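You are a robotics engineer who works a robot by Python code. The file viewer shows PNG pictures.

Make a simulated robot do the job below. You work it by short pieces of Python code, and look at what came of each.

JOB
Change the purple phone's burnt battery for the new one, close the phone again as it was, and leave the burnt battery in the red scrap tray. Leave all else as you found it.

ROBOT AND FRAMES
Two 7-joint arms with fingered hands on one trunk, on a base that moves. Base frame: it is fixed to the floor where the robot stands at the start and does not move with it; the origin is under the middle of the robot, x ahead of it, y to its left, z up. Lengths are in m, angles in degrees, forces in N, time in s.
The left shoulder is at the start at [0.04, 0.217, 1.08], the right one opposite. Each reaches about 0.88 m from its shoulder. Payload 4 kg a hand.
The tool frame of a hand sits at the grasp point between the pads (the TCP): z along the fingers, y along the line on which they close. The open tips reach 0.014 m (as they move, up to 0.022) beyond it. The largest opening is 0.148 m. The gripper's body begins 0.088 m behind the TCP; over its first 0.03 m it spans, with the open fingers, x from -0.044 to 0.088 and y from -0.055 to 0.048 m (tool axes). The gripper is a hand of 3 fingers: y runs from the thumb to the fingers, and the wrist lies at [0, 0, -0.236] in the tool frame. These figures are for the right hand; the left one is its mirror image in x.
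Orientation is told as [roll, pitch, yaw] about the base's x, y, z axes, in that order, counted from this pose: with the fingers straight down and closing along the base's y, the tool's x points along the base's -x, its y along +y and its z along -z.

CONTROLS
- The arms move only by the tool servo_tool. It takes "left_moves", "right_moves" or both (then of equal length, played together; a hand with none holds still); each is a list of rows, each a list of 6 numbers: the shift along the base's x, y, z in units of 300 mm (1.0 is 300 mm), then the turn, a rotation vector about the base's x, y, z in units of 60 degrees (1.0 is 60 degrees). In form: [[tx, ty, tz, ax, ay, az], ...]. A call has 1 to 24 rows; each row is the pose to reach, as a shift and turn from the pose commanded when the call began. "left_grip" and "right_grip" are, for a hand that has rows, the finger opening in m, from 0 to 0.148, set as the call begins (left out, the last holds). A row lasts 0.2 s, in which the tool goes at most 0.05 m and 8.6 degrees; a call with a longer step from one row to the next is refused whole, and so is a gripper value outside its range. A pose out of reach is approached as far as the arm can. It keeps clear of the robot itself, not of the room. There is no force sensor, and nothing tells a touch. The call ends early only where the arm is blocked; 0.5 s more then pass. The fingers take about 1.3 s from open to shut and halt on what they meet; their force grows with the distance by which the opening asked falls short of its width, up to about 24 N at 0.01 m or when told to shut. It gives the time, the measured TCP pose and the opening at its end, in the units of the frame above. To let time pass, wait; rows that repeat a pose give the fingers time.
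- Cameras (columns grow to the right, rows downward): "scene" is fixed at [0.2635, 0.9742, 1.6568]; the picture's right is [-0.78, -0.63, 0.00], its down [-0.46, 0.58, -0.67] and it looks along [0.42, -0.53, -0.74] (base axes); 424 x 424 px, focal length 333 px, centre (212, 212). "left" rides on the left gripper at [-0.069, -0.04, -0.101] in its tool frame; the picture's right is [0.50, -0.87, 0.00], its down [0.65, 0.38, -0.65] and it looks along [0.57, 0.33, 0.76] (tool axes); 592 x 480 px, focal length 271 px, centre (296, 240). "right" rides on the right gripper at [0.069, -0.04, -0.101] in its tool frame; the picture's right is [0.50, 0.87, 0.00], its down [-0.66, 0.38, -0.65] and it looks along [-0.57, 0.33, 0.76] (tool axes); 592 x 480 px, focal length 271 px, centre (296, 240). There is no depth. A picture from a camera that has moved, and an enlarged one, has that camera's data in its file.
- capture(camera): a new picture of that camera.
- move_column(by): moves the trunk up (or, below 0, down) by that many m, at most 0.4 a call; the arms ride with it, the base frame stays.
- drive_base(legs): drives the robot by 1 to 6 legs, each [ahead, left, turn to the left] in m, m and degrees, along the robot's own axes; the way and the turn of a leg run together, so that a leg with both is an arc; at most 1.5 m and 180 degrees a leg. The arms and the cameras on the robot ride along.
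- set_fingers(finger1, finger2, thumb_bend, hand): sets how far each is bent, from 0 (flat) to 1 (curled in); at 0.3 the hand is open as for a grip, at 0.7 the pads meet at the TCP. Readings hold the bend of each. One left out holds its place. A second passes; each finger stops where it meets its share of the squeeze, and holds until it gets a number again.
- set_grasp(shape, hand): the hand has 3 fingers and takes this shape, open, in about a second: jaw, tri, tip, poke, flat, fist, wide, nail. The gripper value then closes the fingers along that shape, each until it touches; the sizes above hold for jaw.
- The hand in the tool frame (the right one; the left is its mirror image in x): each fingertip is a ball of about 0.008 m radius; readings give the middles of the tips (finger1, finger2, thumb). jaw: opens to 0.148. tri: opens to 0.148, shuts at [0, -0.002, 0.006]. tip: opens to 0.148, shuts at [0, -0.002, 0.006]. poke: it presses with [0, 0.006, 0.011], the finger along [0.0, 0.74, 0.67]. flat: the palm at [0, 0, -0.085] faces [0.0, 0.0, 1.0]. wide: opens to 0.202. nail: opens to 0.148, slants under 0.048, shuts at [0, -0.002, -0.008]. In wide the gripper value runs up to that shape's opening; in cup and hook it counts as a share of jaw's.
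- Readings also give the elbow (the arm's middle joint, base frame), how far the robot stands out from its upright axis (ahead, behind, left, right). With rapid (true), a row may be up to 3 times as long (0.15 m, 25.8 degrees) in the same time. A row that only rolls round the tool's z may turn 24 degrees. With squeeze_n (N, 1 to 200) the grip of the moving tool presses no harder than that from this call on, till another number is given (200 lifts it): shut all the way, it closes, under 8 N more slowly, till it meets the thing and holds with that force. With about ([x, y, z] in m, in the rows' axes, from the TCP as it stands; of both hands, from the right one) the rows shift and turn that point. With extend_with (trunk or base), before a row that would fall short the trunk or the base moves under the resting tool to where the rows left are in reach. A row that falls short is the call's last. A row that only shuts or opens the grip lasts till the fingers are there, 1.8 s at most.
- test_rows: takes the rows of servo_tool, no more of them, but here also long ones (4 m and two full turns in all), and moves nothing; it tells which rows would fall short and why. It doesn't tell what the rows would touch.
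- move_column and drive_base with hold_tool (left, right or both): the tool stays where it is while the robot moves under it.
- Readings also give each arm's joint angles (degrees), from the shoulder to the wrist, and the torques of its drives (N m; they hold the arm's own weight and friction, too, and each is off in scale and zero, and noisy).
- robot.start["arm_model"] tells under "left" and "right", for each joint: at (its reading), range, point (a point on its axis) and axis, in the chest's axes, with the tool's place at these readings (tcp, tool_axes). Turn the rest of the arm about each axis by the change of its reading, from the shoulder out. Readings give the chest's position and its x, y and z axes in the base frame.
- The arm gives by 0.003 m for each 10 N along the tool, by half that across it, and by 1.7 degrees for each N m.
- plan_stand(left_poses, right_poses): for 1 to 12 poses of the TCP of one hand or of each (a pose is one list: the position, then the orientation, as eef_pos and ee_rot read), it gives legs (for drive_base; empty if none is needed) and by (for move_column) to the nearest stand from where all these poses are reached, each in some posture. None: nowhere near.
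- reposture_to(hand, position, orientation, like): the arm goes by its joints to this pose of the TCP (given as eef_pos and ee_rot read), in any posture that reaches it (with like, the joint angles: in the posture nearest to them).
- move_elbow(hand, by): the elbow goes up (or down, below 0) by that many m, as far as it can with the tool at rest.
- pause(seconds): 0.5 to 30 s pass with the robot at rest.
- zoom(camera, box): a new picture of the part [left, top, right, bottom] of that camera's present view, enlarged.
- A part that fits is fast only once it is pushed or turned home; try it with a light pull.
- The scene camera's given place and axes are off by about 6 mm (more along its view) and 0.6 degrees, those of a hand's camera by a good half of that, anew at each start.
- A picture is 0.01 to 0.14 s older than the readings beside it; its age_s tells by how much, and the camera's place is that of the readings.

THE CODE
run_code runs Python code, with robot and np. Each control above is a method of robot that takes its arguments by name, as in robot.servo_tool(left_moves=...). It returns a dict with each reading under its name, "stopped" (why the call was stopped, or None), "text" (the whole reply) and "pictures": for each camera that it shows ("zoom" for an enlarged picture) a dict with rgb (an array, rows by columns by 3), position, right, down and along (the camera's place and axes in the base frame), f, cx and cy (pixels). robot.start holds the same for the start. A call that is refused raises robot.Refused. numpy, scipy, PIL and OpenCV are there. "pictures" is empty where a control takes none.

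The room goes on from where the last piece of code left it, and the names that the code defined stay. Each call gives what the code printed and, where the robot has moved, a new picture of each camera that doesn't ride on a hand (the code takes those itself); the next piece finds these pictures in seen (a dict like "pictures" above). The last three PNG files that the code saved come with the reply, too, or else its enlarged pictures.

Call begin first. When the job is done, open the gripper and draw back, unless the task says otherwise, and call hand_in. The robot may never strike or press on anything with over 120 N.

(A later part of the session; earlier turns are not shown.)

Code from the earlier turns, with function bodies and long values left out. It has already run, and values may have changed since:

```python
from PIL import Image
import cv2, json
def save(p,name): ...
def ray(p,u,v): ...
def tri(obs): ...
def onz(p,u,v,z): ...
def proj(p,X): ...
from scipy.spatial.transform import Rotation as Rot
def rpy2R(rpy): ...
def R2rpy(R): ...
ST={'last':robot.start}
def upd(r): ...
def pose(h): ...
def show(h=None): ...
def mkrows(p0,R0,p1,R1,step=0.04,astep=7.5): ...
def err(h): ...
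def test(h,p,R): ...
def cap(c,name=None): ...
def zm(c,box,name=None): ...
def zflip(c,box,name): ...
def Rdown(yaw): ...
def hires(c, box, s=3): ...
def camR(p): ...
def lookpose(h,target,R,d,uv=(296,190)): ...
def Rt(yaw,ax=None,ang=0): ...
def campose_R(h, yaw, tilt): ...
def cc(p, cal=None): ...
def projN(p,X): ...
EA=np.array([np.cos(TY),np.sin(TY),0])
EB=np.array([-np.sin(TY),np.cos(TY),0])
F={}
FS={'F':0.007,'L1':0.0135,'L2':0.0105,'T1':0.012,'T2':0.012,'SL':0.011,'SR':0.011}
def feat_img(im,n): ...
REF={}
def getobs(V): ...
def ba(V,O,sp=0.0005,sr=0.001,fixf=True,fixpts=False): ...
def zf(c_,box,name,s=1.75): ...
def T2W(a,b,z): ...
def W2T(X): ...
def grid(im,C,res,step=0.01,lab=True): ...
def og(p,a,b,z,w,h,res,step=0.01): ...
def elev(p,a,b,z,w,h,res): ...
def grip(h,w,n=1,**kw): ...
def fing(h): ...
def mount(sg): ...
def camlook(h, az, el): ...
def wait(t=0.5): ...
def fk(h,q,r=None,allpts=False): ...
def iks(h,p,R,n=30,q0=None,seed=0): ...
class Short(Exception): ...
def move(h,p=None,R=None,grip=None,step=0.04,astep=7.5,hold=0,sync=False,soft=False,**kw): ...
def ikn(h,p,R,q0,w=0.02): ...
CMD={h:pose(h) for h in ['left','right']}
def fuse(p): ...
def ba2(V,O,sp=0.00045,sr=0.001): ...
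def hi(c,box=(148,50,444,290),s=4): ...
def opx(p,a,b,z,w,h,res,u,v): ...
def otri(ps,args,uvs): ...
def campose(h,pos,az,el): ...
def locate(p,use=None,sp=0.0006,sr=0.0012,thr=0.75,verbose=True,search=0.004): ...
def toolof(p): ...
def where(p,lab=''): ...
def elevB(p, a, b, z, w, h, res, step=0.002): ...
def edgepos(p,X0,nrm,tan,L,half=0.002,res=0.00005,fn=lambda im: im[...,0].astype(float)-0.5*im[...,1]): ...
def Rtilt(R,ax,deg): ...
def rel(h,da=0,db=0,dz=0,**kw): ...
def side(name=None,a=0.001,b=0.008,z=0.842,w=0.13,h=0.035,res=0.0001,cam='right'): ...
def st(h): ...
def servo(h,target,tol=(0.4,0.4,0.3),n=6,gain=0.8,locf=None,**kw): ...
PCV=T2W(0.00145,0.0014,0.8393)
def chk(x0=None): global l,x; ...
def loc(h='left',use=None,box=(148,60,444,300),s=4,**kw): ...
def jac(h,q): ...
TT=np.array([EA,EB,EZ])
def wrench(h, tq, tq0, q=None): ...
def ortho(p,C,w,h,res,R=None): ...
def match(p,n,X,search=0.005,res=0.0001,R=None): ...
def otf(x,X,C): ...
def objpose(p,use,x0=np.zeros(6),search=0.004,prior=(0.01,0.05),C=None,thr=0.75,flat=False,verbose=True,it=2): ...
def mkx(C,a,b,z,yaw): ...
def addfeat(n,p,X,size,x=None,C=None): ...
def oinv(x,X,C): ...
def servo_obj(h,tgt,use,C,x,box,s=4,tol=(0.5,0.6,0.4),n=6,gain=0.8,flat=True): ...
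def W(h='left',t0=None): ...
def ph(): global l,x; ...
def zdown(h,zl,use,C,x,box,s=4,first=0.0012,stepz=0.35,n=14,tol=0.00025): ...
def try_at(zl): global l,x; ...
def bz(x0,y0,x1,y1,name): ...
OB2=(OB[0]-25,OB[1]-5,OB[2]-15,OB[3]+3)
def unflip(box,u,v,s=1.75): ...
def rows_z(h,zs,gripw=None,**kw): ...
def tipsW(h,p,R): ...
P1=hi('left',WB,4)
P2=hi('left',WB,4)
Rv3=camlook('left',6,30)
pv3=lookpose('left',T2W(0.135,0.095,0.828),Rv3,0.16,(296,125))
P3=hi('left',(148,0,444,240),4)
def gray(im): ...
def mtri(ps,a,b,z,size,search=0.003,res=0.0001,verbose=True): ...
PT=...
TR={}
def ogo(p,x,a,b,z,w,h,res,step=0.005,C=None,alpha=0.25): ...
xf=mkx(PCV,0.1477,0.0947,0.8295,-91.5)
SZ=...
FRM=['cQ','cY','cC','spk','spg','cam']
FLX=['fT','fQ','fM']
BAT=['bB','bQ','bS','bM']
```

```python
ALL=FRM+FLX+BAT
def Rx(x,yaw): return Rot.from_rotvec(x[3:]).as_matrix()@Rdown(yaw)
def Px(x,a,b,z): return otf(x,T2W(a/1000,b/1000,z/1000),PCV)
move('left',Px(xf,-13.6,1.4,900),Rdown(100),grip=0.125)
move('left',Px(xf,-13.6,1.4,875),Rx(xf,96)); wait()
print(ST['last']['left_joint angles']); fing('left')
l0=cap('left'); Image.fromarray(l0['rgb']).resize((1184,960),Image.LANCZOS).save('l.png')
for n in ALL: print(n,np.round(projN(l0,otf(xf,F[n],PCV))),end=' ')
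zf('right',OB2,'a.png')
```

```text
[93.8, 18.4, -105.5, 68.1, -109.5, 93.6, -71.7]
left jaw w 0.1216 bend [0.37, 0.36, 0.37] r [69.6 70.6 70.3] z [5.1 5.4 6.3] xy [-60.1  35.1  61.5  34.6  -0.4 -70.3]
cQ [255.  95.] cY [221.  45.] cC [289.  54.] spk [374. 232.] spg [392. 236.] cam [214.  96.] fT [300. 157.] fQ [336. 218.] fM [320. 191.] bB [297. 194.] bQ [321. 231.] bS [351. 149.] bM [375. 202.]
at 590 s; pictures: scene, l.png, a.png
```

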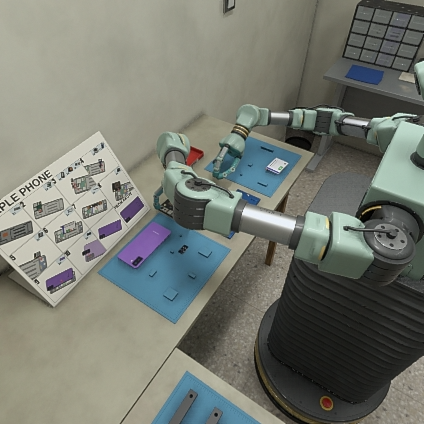

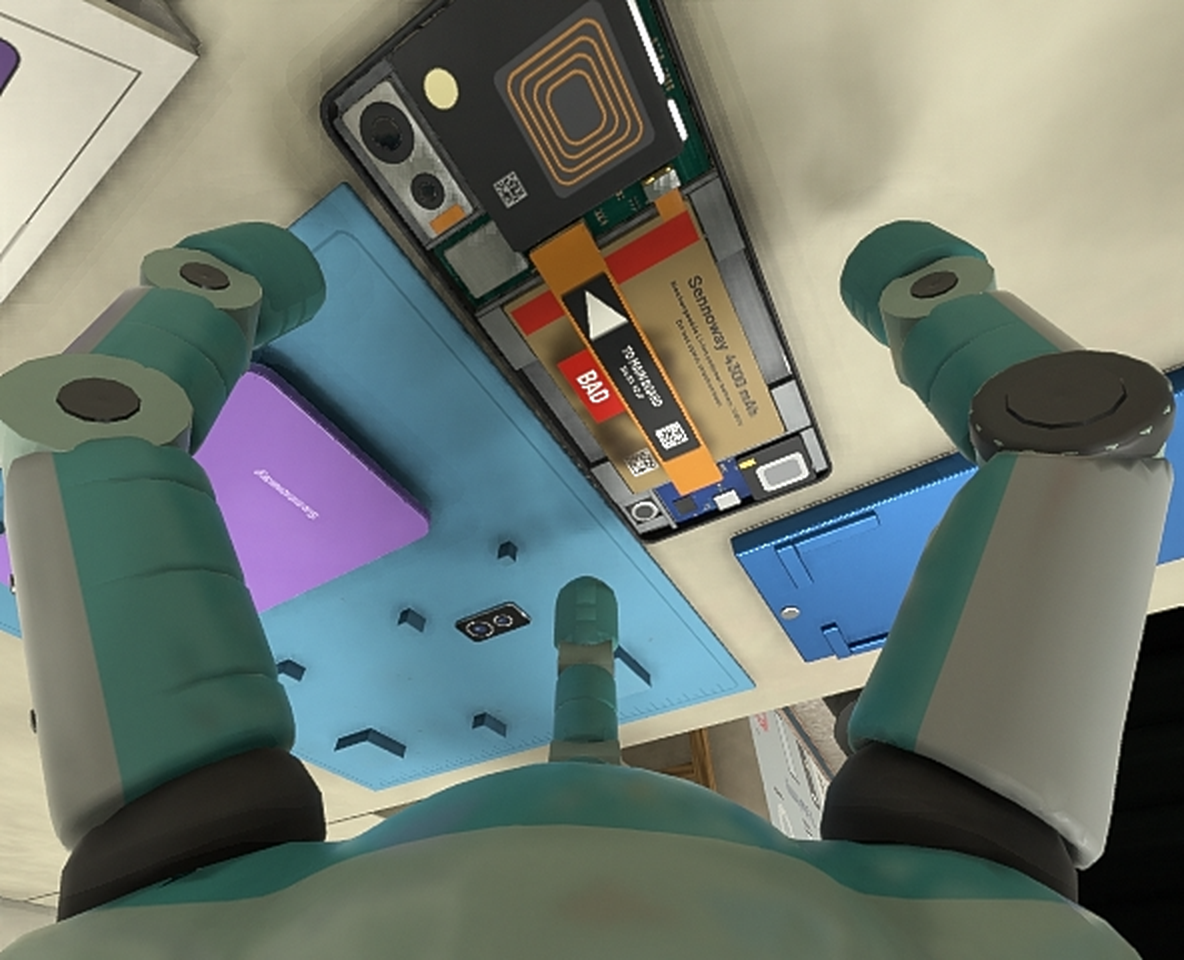

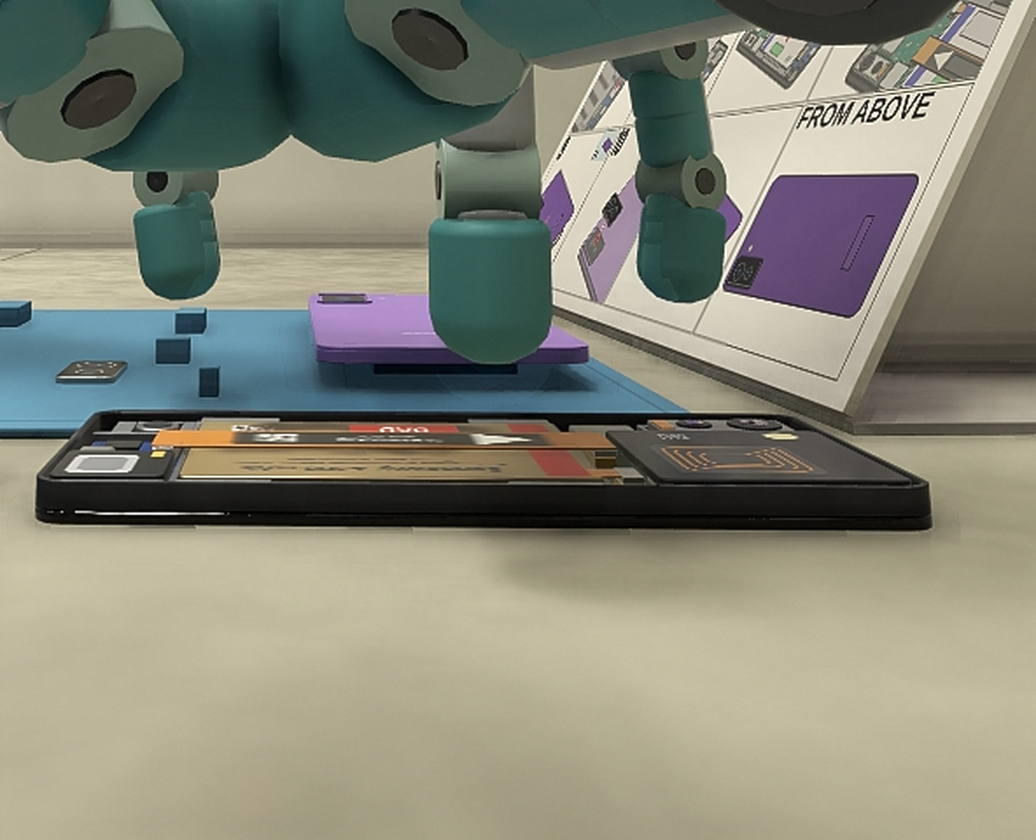

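```python
BF=(148,20,444,260)
l,xf=servo_obj('left',(-0.0136,0.0014,0.856),ALL,PCV,xf,BF,tol=(0.8,1.5,1.5),n=3)
TQ1=list(ST['last']['left_joint torques'])
l,xf=zdown('left',0.8472,ALL,PCV,xf,BF); print(W())
grip('left',0,n=2,squeeze_n=12); fing('left')
def pf(use=None,box=None,h='left',flat=False):
    global xf,l
    l=hi(h,box or BF,4); xf=objpose(l,use or ALL,xf,C=PCV,flat=flat); t,R=toolof(l)
    print('   in obj',np.round(W2T(oinv(xf,t,PCV))*1000,2),np.round(R2rpy(Rot.from_rotvec(xf[3:]).inv().as_matrix()@R),2),'cmd',np.round(W2T(CMD[h][0])*1000,1),'F',W()[0])
pf(); zf('right',OB2,'a.png')
```

```text
in obj [-13.92   0.74 875.16] yaw [ 0.25  0.24 96.27] cmd [148.09 109.74 865.2 ]
in obj [-14.97   1.01 859.42] yaw [ 0.29  0.2  96.26] cmd [148.09 109.74 849.87]
in obj [-13.35   0.81 856.92] yaw [ 0.28  0.25 96.28] cmd [148.06 108.65 847.13]
in obj [-12.24   0.66 847.01] steps 7
(array([ 0.1, -0.2,  0. ]), array([ 0.01, -0.01, -0.  ]))
left jaw w 0.0875 bend [0.49, 0.49, 0.44] r [46.5 47.4 60.7] z [4.7 4.2 6.9] xy [-40.   23.7  41.   23.8  -0.1 -60.7]
obj ['cQ', 'cY', 'cC', 'cam', 'fT', 'fQ', 'fM', 'bB', 'bS', 'bM'] at [147.82  92.82 828.91] shift [146.37  91.42 -10.39] yaw,pitch,roll [-91.64   0.07  -0.04] res 0.75
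   in obj [-15.78   0.43 847.91] [ 0.25  0.15 96.32] cmd [148.1 108.6 836.2] F [ 0.4 -1.2 -2. ]
at 603 s; pictures: scene, a.png
```

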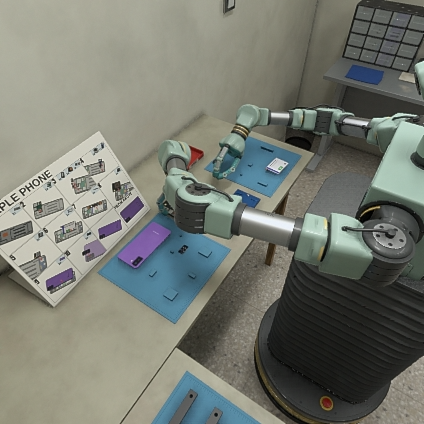

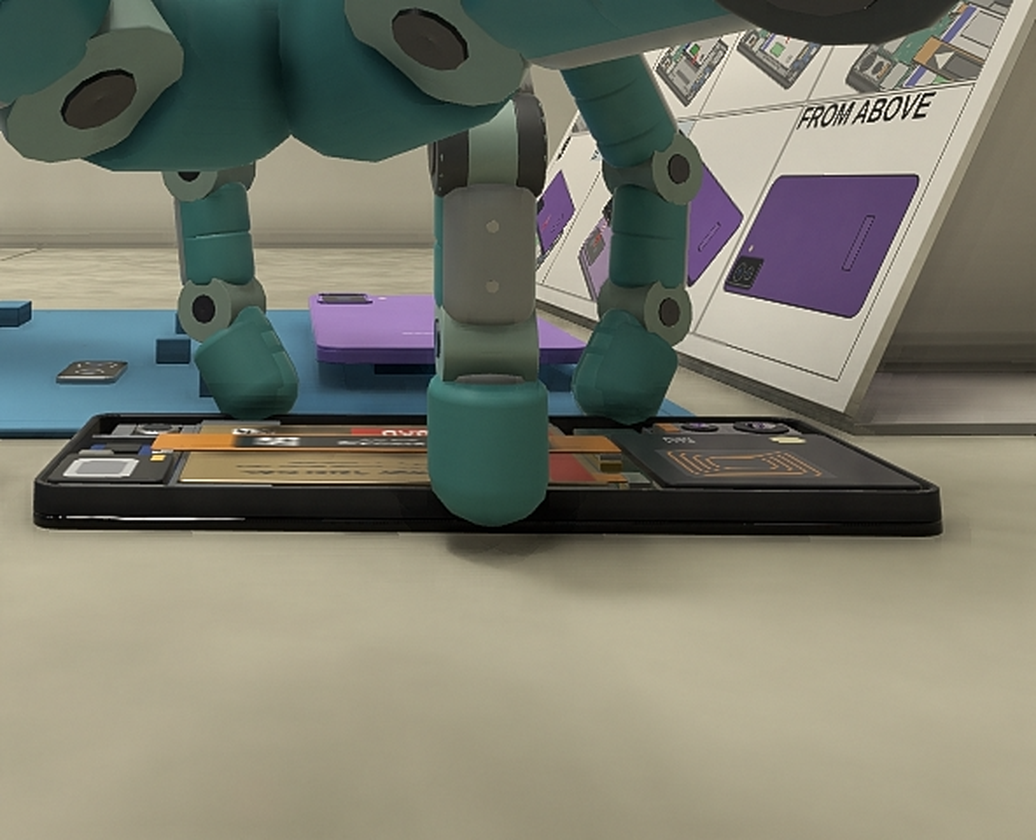

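```python
rel('left',0,-15,0.5,step=0.003)
xf[:3]+=-0.015*EB
fing('left'); pf()
grip('left',0.125,n=2); pf(); zf('right',OB2,'a.png')
```

```text
left jaw w 0.0735 bend [0.56, 0.56, 0.46] r [34.9 35.7 53.5] z [4.  4.1 6.8] xy [-27.6  21.3  28.4  21.6   0.3 -53.5]
obj: nothing matched
   in obj [-13.78   0.51 849.28] [-0.2   0.11 96.36] cmd [148.1  93.6 836.7] F [ 1.4 -1.5 -5.1]
obj: nothing matched
   in obj [-12.8    0.39 848.66] [-0.26  0.14 96.34] cmd [148.1  93.6 836.7] F [-0.2  2.4 -2.6]
at 607 s; pictures: scene, a.png
```

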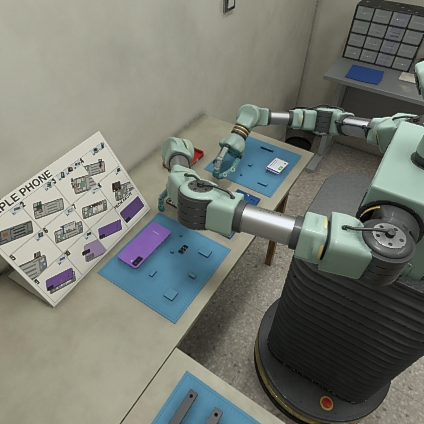

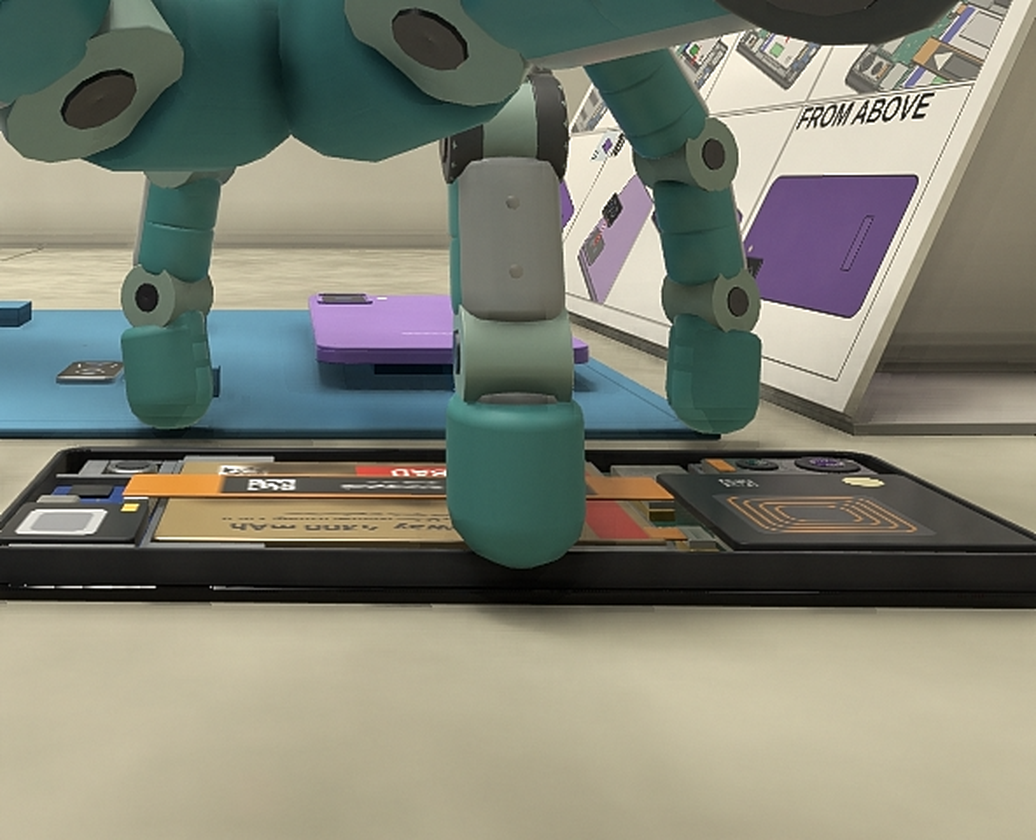

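```python
rel('left',0,0,6,step=0.003); rel('left',0,0,20); wait()
l=hi('left',(148,0,444,240),4)
def findobj(p,use,x0,C,search=0.03):
    # coarse search by the largest features
    R=Rot.from_rotvec(x0[3:]).as_matrix(); best=[]
    for n in use:
        X=otf(x0,F[n],C); uv,s=match(p,n,X,search=search,R=R)
        if uv is not None: best.append((round(float(s),2),n,np.round(TT@(onz(cc(p),*uv,X[2])-X)*1000,1)))
    return sorted(best,key=lambda t:-t[0])
for b_ in findobj(l,ALL,xf,PCV,0.025): print(b_)
l0=cap('left'); Image.fromarray(l0['rgb']).resize((1184,960),Image.LANCZOS).save('l.png')
```

```text
(1.0, 'spk', array([-22.2, -17.2,   0. ]))
(1.0, 'spg', array([-19.5,  -7.7,   0. ]))
(1.0, 'fQ', array([-23. ,  14.5,   0. ]))
(1.0, 'bQ', array([-23.8,  -5.4,   0. ]))
(0.99, 'cY', array([ -1. , -18.8,   0. ]))
(0.99, 'fT', array([ -1.2, -19.1,   0. ]))
(0.97, 'fM', array([ -1.3, -19.2,   0. ]))
(0.97, 'bB', array([ -1.3, -19.1,   0. ]))
(0.97, 'bM', array([ -1.2, -19.4,   0. ]))
(0.96, 'cQ', array([ -1.1, -18.9,   0. ]))
(0.9, 'cam', array([ -1.2, -18.8,   0. ]))
(0.84, 'cC', array([ -1. , -18.9,   0. ]))
(0.81, 'bS', array([ -1.1, -19.2,   0. ]))
at 609 s; pictures: scene, l.png
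```

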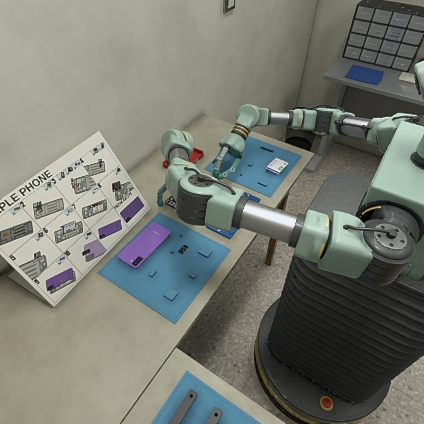

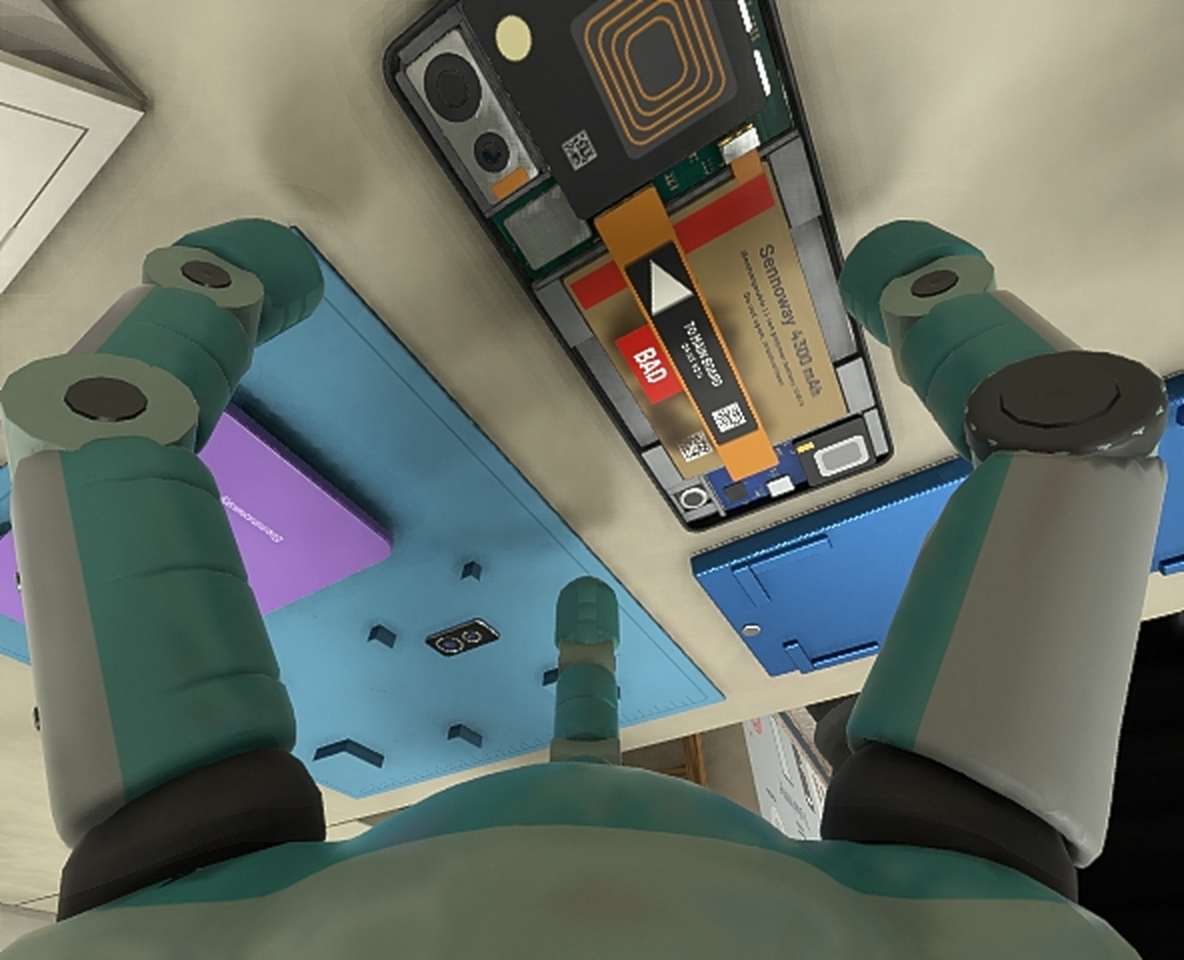

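```python
xf[:3]+=TT.T@np.array([-0.0012,-0.019,0]); xf[2]=-0.0098
xf=objpose(l,['cQ','cY','cC','cam','fT','fM','bB','bS','bM'],xf,C=PCV,flat=True)
move('left',Px(xf,-13.6,1.4,862),Rx(xf,95.8),grip=0.118)
l,xf=servo_obj('left',(-0.0136,0.0014,0.853),ALL,PCV,xf,BF,tol=(0.8,1.5,1.5),n=3)
TQ1=list(ST['last']['left_joint torques'])
l,xf=zdown('left',0.8460,ALL,PCV,xf,BF); print(W())
for i in range(4):
    rel('left',0,0,-1.0); wait(); pf(flat=True); fing('left')
    if W()[0][2]<-2.5: break
zf('right',OB2,'a.png')
```

```text
obj ['cQ', 'cY', 'cC', 'cam', 'fT', 'fM', 'bB', 'bS', 'bM'] at [146.8   58.67 829.27] shift [145.35  57.27 -10.03] yaw,pitch,roll [-91.34   0.    -0.  ] res 0.87
in obj [-12.88   0.59 861.83] yaw [ 0.23  0.2  96.05] cmd [147.15  73.72 851.97]
in obj [-13.68   1.07 854.1 ] yaw [ 0.23  0.25 96.07] cmd [147.16  74.29 844.91]
in obj [-13.89  -0.09 845.96] steps 6
(array([ 0.3, -0.5, -0.3]), array([0.11, 0.05, 0.  ]))
obj ['cQ', 'cY', 'cC', 'cam', 'fT', 'fQ', 'fM', 'bB', 'bS', 'bM'] at [147.03  59.06 829.25] shift [145.58  57.66 -10.05] yaw,pitch,roll [-91.32   0.    -0.  ] res 0.88
   in obj [-14.86   0.28 844.71] [ 0.3   0.22 96.09] cmd [147.2  74.3 834.7] F [-0.2  0.2 -0.7]
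left jaw w 0.1165 bend [0.38, 0.38, 0.39] r [66.9 66.8 66.4] z [6.3 6.5 6.2] xy [-58.1  33.2  58.   33.2  -0.3 -66.4]
obj ['cQ', 'cY', 'cC', 'cam', 'fT', 'fQ', 'fM', 'bB', 'bS', 'bM'] at [147.04  59.04 829.33] shift [145.59  57.64  -9.97] yaw,pitch,roll [-91.31  -0.    -0.  ] res 0.82
   in obj [-14.5    0.35 844.39] [ 0.24  0.24 96.09] cmd [147.2  74.3 833.7] F [-0.5 -0.3 -0.4]
left jaw w 0.1184 bend [0.38, 0.38, 0.38] r [67.3 66.8 66.4] z [5.7 6.5 6.2] xy [-58.7  33.   58.   33.2  -0.3 -66.4]
obj ['cQ', 'cY', 'cam', 'fT', 'fQ', 'fM', 'bB', 'bS', 'bM'] at [146.43  58.31 829.41] shift [144.98  56.91  -9.89] yaw,pitch,roll [-91.33   0.    -0.  ] res 0.97
   in obj [-14.37   0.11 844.24] [ 0.47  0.17 96.08] cmd [147.2  74.3 832.7] F [ 0.5 -0.  -3.4]
left jaw w 0.118 bend [0.38, 0.38, 0.38] r [67.1 66.8 66.4] z [5.8 6.5 6.2] xy [-58.2  33.3  58.   33.2  -0.3 -66.4]
at 620 s; pictures: scene, a.png
```

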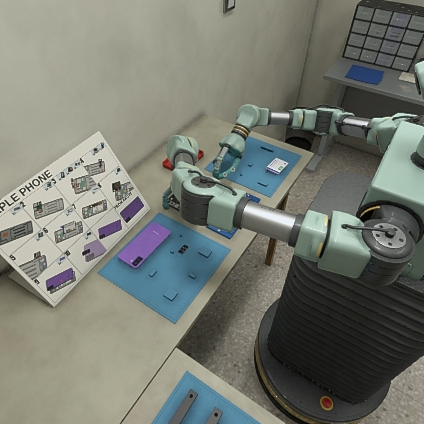

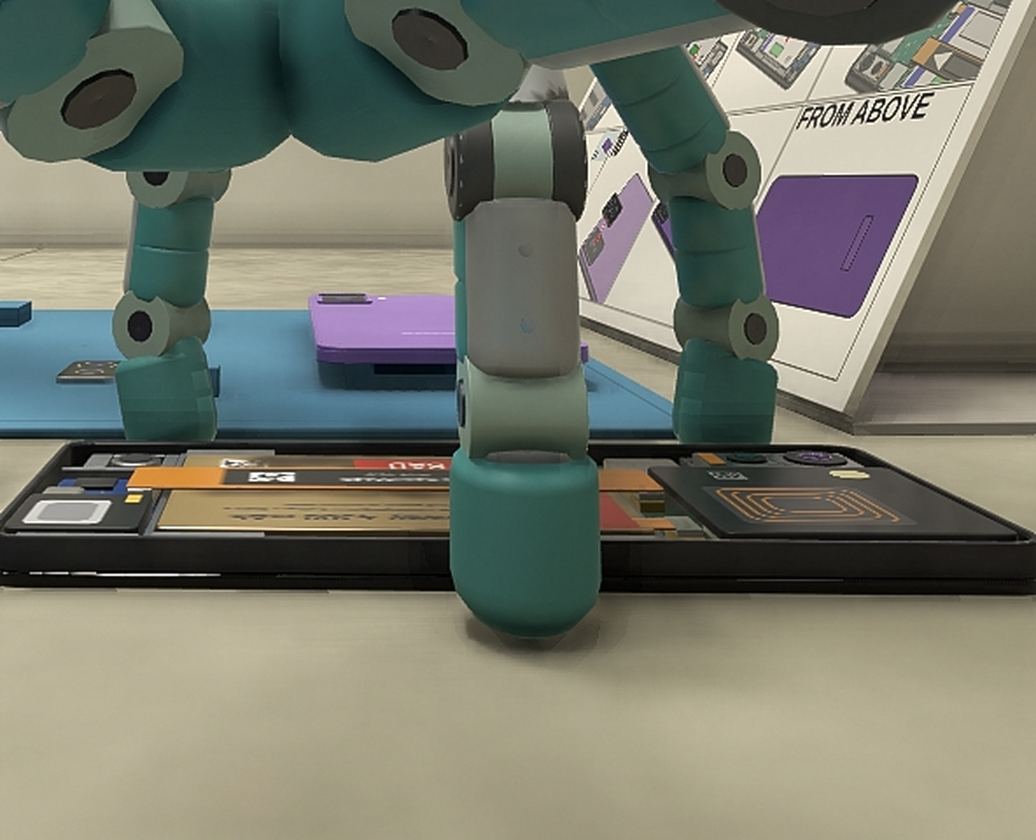

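```python
grip('left',0,n=2,squeeze_n=9); fing('left'); pf()
zf('right',OB2,'a.png')
```

```text
left jaw w 0.1017 bend [0.44, 0.43, 0.41] r [55.9 58.4 59.7] z [5.1 5.1 6.2] xy [-48.7  27.5  50.6  29.1  -0.1 -59.7]
obj ['cQ', 'cY', 'cC', 'cam', 'fT', 'fQ', 'fM', 'bB', 'bS', 'bM'] at [146.4   58.85 829.39] shift [144.95  57.45  -9.91] yaw,pitch,roll [-91.32   0.15  -0.09] res 0.9
   in obj [-14.35  -0.13 844.12] [ 0.32  0.09 96.14] cmd [147.2  74.3 832.7] F [ 0.2 -0.6 -2.9]
at 621 s; pictures: scene, a.png
```

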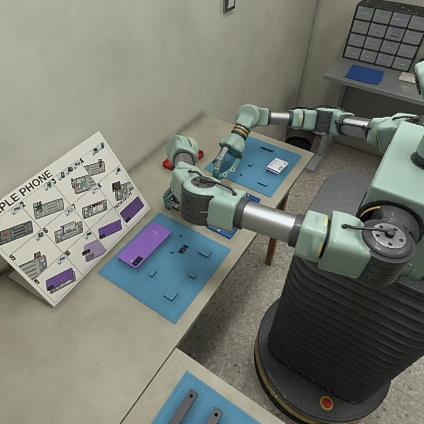

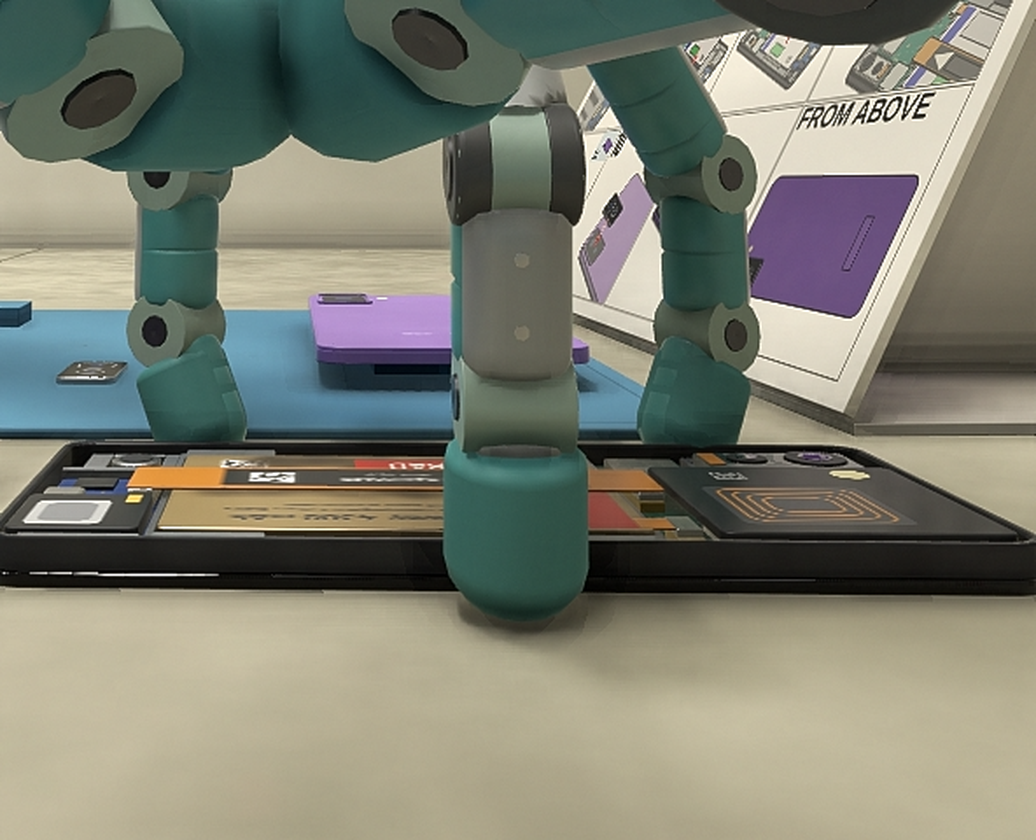

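```python
rel('left',0,0,6,step=0.002); xf[2]+=0.003; pf(); fing('left')
wait(2.0); pf(); fing('left')
wait(2.0); pf(); fing('left')
zf('right',OB2,'a.png')
```

```text
obj: nothing matched
   in obj [-14.25   0.84 845.35] [-0.    0.15 96.  ] cmd [147.2  74.3 838.7] F [ 0.3 -0.4 -0.4]
left jaw w 0.0836 bend [0.52, 0.52, 0.43] r [41.4 41.7 62.7] z [5.8 5.7 6.3] xy [-35.4  21.4  36.1  20.9   0.5 -62.7]
obj: nothing matched
   in obj [-14.62   0.56 847.21] [-0.04  0.11 95.98] cmd [147.2  74.3 838.7] F [-0.5 -0.4 -2.7]
left jaw w 0.0699 bend [0.62, 0.54, 0.43] r [21.8 37.8 62.7] z [7.6 6.3 6.3] xy [-18.1  12.1  32.9  18.7   0.5 -62.7]
obj: nothing matched
   in obj [-14.12   0.35 846.94] [-0.19  0.2  95.88] cmd [147.2  74.3 838.7] F [-0.4  1.  -2. ]
left jaw w 0.059 bend [0.7, 0.64, 0.44] r [13.  22.3 61. ] z [4.7 2.3 4.5] xy [ -2.7  12.7  19.3  11.1   0.1 -61. ]
at 627 s; pictures: scene, a.png
```

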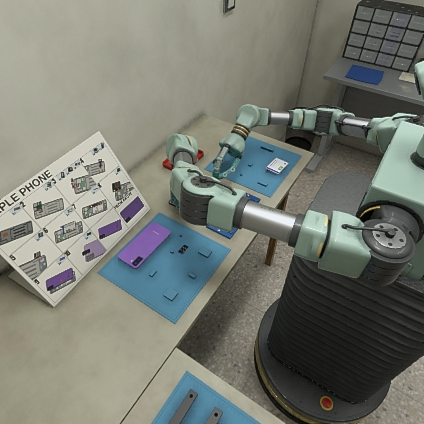

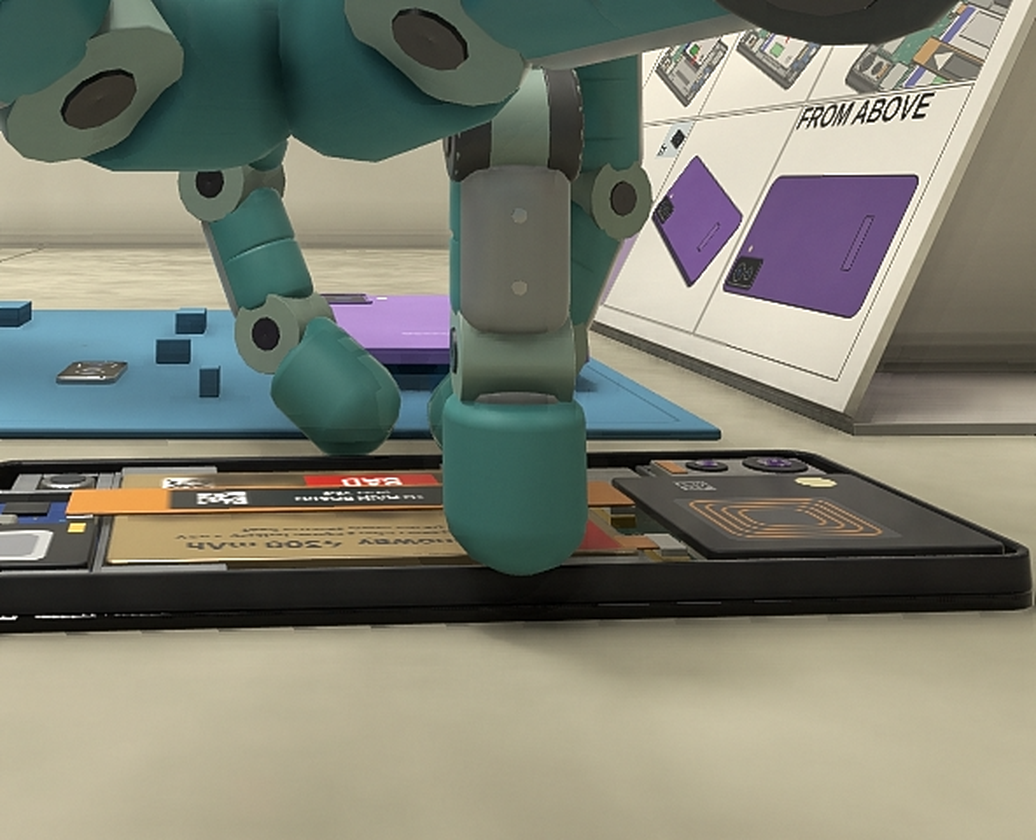

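```python
rel('left',0,0,5,step=0.005); rel('left',0,0,22,grip=0.118); wait()
l=hi('left',(148,0,444,240),4)
l0=cap('left'); Image.fromarray(l0['rgb']).resize((1184,960),Image.LANCZOS).save('l.png')
Image.fromarray(og(l0,0.14,0.05,0.828,0.14,0.2,0.0002)).save('a.png')
```

```text
at 629 s; pictures: scene, l.png, a.png
```

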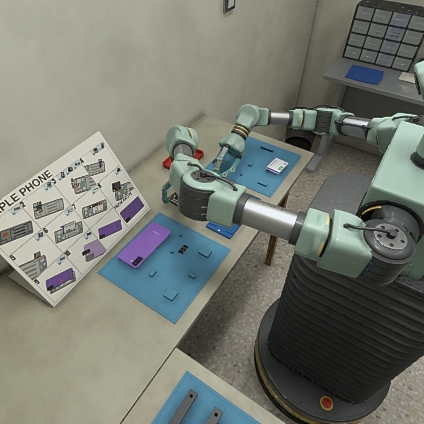

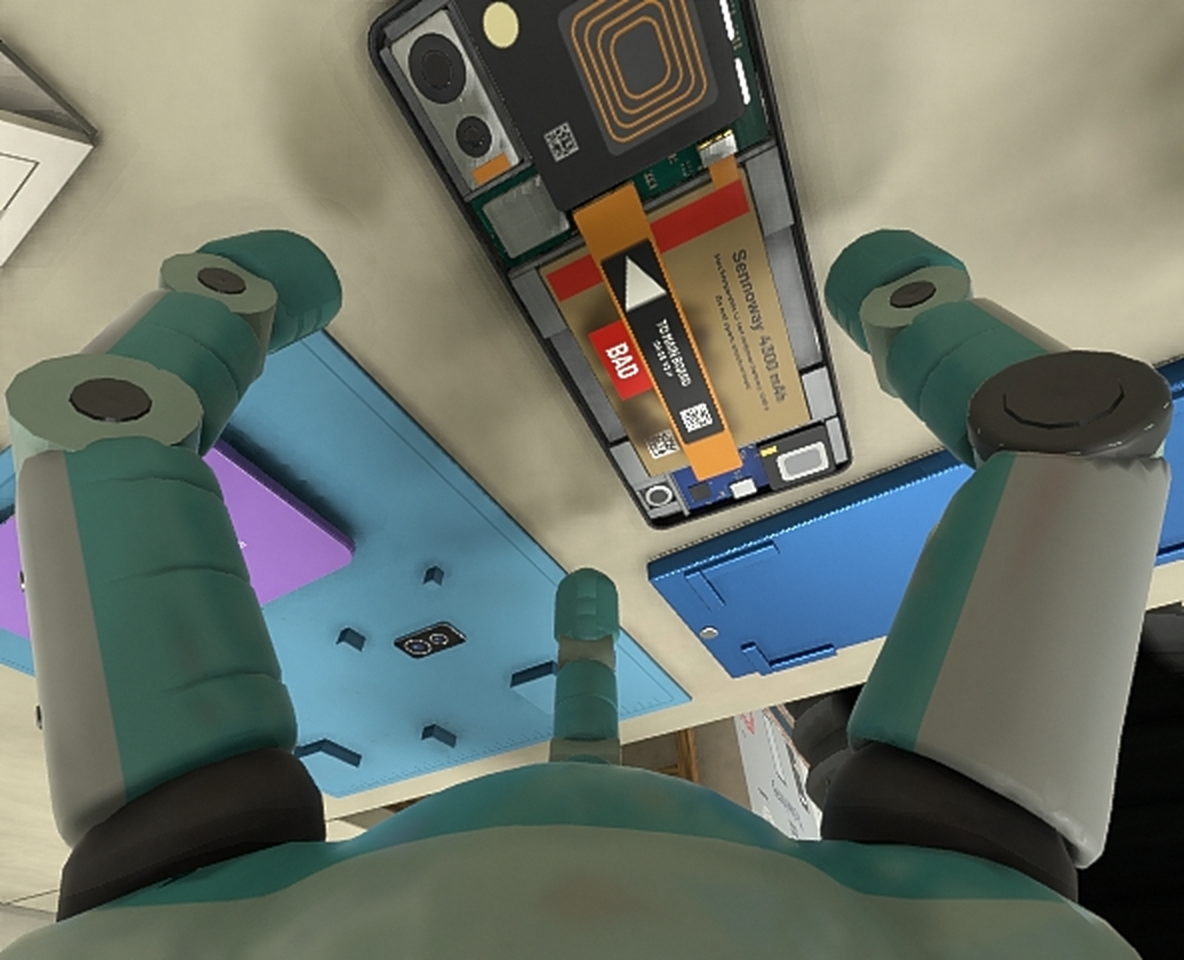

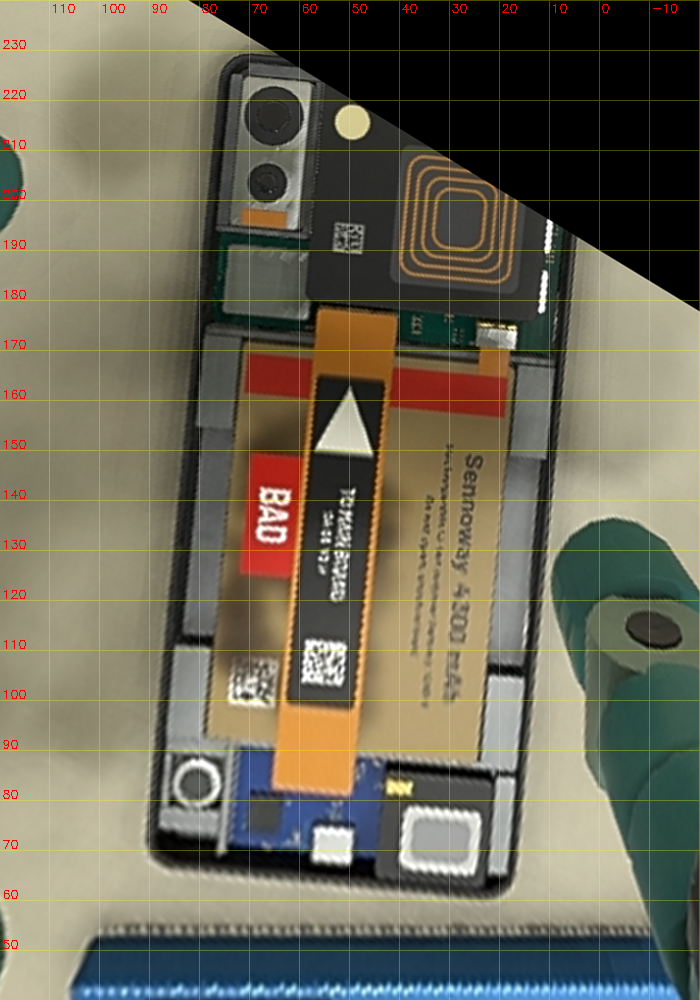

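```python
xf=mkx(PCV,0.1455,0.0465,0.8295,-95.5)
for b_ in findobj(l,['cQ','fT','fM','bB','bM','cam'],xf,PCV,0.008): print(b_)
xf=objpose(l,['cQ','cY','cC','cam','fT','fM','bB','bS','bM'],xf,C=PCV,flat=True,search=0.005)
def Rxt(x,yaw,tilt): return Rot.from_rotvec(x[3:]).as_matrix()@Rtilt(Rdown(yaw),EA,tilt)
Rg=Rxt(xf,185.8,4.0); print(R2rpy(Rg))
rel('left',0,0,10)
move('left',Px(xf,1.45,28,872),Rg,grip=0.098); wait(); print(tipsW('left',*pose('left')))
l0=cap('left'); Image.fromarray(l0['rgb']).resize((1184,960),Image.LANCZOS).save('l.png')
for n in ALL: print(n,np.round(projN(l0,otf(xf,F[n],PCV))),end=' ')
pr,Rr=campose('right',T2W(0.135,-0.24,0.875),96,-11); move('right',pr,Rr); wait()
r0=cap('right'); u,v=projN(r0,Px(xf,1.45,1.4,838)); OB3=(u-105,v-85,u+105,v+85.3); zf('right',OB3,'a.png')
```

```text
(0.99, 'fT', array([-0.1, -0.1,  0. ]))
(0.98, 'cQ', array([ 0. , -0.1,  0. ]))
(0.97, 'bB', array([-0.1, -0.1,  0. ]))
(0.96, 'fM', array([-0.2, -0.1,  0. ]))
(0.96, 'bM', array([-0.2, -0.1,  0. ]))
(0.91, 'cam', array([-0. , -0.1,  0. ]))
obj ['cQ', 'cY', 'cC', 'cam', 'fT', 'fM', 'bB', 'bS', 'bM'] at [145.52  46.35 829.83] shift [144.07  44.95  -9.47] yaw,pitch,roll [-95.51   0.    -0.  ] res 0.74
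[-4.     -0.014  90.2884]
[[149.1  94.6 852.8]
 [139.2  -2.8 853.1]
 [229.3  38.  858.4]]
cQ [316. 156.] cY [355. 130.] cC [343. 182.] spk [190. 262.] spg [189. 275.] cam [316. 116.] fT [262. 193.] fQ [198. 229.] fM [228. 213.] bB [219. 192.] bQ [175. 218.] bS [272. 230.] bM [224. 255.]
at 636 s; pictures: scene, l.png, a.png
```

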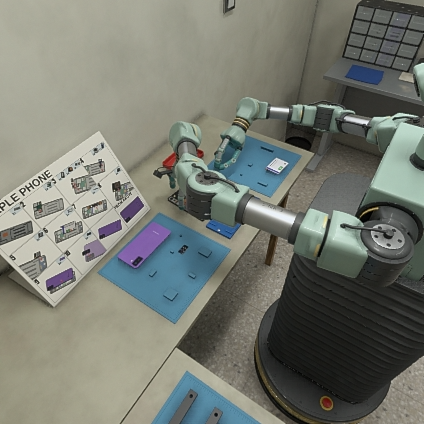

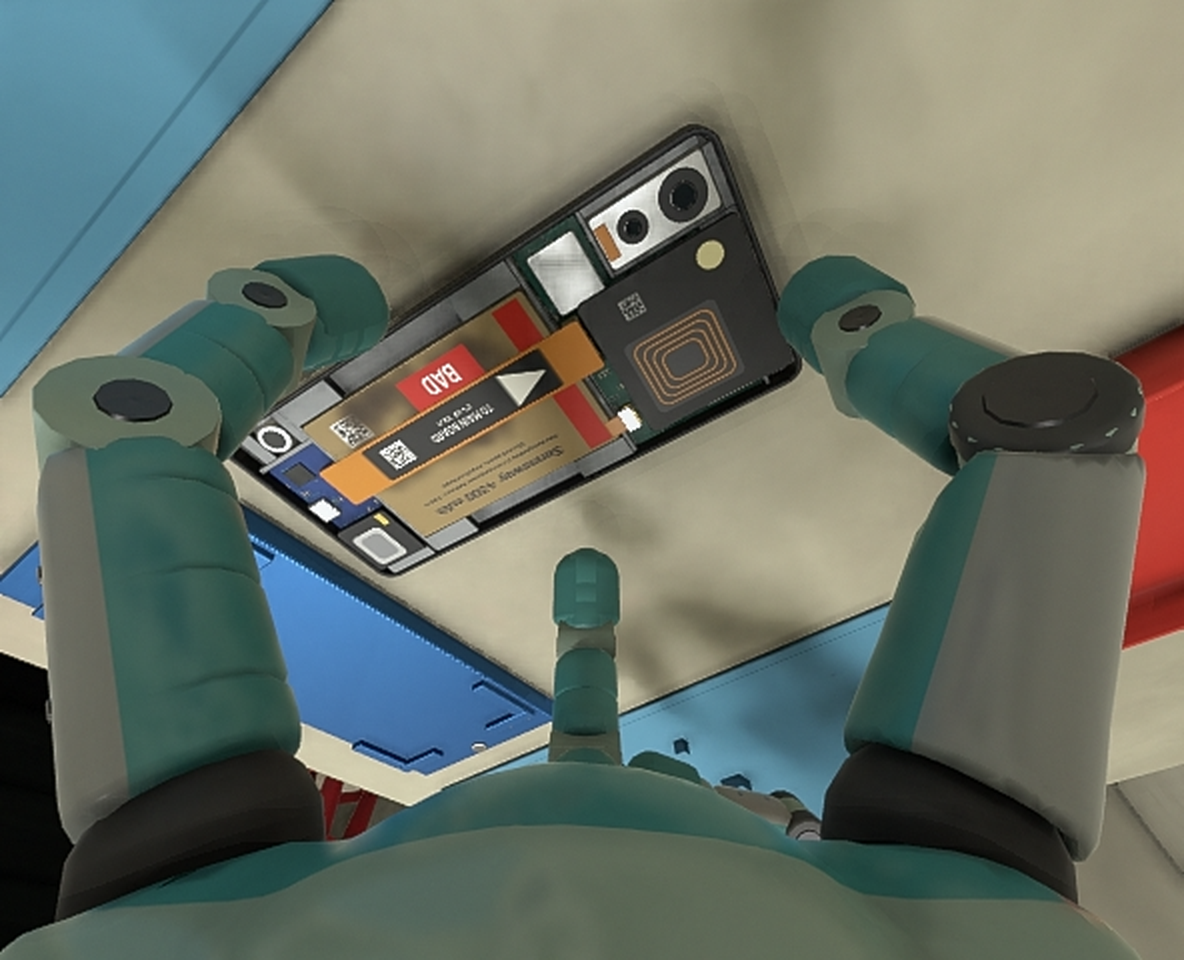

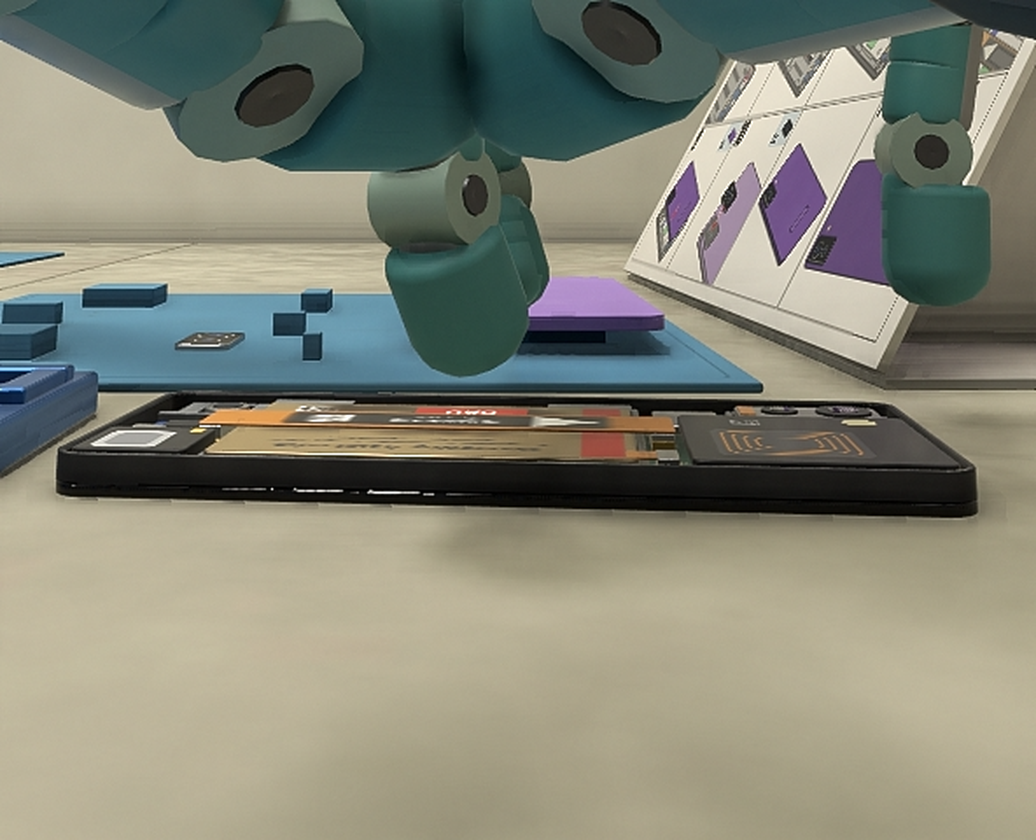

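```python
def match(p,n,X,search=0.005,res=0.0001,R=None):
    ea,eb=(EA,EB) if R is None else (R@EA,R@EB)
    s=FS[n]; T=REF[n]; I=feat_img(ortho(p,X,s+2*search,s+2*search,res,R),n)
    m=cv2.matchTemplate(I,T,cv2.TM_CCOEFF_NORMED); m=np.nan_to_num(m)
    k=T.shape[0]; bad=cv2.matchTemplate((I<0.5).astype(np.float32),np.ones_like(T),cv2.TM_CCORR)>0.3*T.size if n[0]!='S' else np.zeros(m.shape,bool)
    m[bad]=0; m[m>0.99999]=0 if I.std()<1e-3 else 1
    j,i=np.unravel_index(m.argmax(),m.shape)
    if not(0<i<m.shape[1]-1 and 0<j<m.shape[0]-1): return None,0
    di=0.5*(m[j,i-1]-m[j,i+1])/(m[j,i-1]-2*m[j,i]+m[j,i+1]-1e-9); dj=0.5*(m[j-1,i]-m[j+1,i])/(m[j-1,i]-2*m[j,i]+m[j+1,i]-1e-9)
    du=(i+di-(m.shape[1]-1)/2)*res; dv=(j+dj-(m.shape[0]-1)/2)*res
    return projN(p,X-du*eb-dv*ea),m[j,i]
def coarse(p,use,x0,C,search=0.016):
    c=[b_ for b_ in findobj(p,use,x0,C,search) if b_[0]>0.8]
    if len(c)<2: return x0
    D=np.array([b_[2] for b_ in c]); sc=[(np.linalg.norm(D-d,axis=1)<2.5).sum() for d in D]; d=D[int(np.argmax(sc))]
    d=D[np.linalg.norm(D-d,axis=1)<2.5].mean(0); x1=np.array(x0); x1[:3]+=TT.T@d/1000; return x1
def pf(use=None,box=None,h='left',flat=False,co=True):
    global xf,l
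    l=hi(h,box or BF,4)
    if co: xf=coarse(l,[n for n in (use or ALL) if n not in('cC','spk','spg','cY')],xf,PCV)
    xf=objpose(l,use or ALL,xf,C=PCV,flat=flat); t,R=toolof(l)
    print('   in obj',np.round(W2T(oinv(xf,t,PCV))*1000,2),np.round(R2rpy(Rot.from_rotvec(xf[3:]).inv().as_matrix()@R),2),'cmd',np.round(W2T(CMD[h][0])*1000,1),'F',W()[0])
BF=(148,60,444,300)
l,xf=servo_obj('left',(0.00145,0.028,0.859),ALL,PCV,xf,BF,tol=(0.6,1.2,1.5),n=3)
TQ1=list(ST['last']['left_joint torques'])
l,xf=zdown('left',0.8513,ALL,PCV,xf,BF); print(W())
grip('left',0,n=2,squeeze_n=16); fing('left'); pf()
zf('right',OB3,'a.png')
```

```text
in obj [  1.72  26.38 871.52] yaw [  -3.95   -0.13 -174.3 ] cmd [172.    43.79 862.53]
in obj [  2.3   28.81 861.69] yaw [  -3.98   -0.16 -174.28] cmd [173.29  43.67 852.52]
in obj [  1.45  27.78 860.15] yaw [  -3.95   -0.16 -174.3 ] cmd [172.7   44.41 850.37]
in obj [  1.34  26.92 851.35] steps 9
(array([-0.2, -0.1, -0.3]), array([ 0.  , -0.05,  0.02]))
left jaw w 0.024 bend [0.53, 0.53, 0.87] r [41.  41.1  9. ] z [ 5.7  4.9 -2.1] xy [-39.4  11.5  38.9  13.4  -0.1   9. ]
obj ['cQ', 'cY', 'cC', 'spk', 'spg', 'cam', 'fQ', 'fM', 'bB', 'bQ', 'bM'] at [157.01  46.24 829.26] shift [155.56  44.84 -10.04] yaw,pitch,roll [-96.35   0.01   0.07] res 0.77
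   in obj [  1.36  15.92 851.15] [  -3.9    -0.17 -173.45] cmd [172.7  44.4 840.7] F [ 0.1 -0.2  0.4]
at 656 s; pictures: scene, a.png
```

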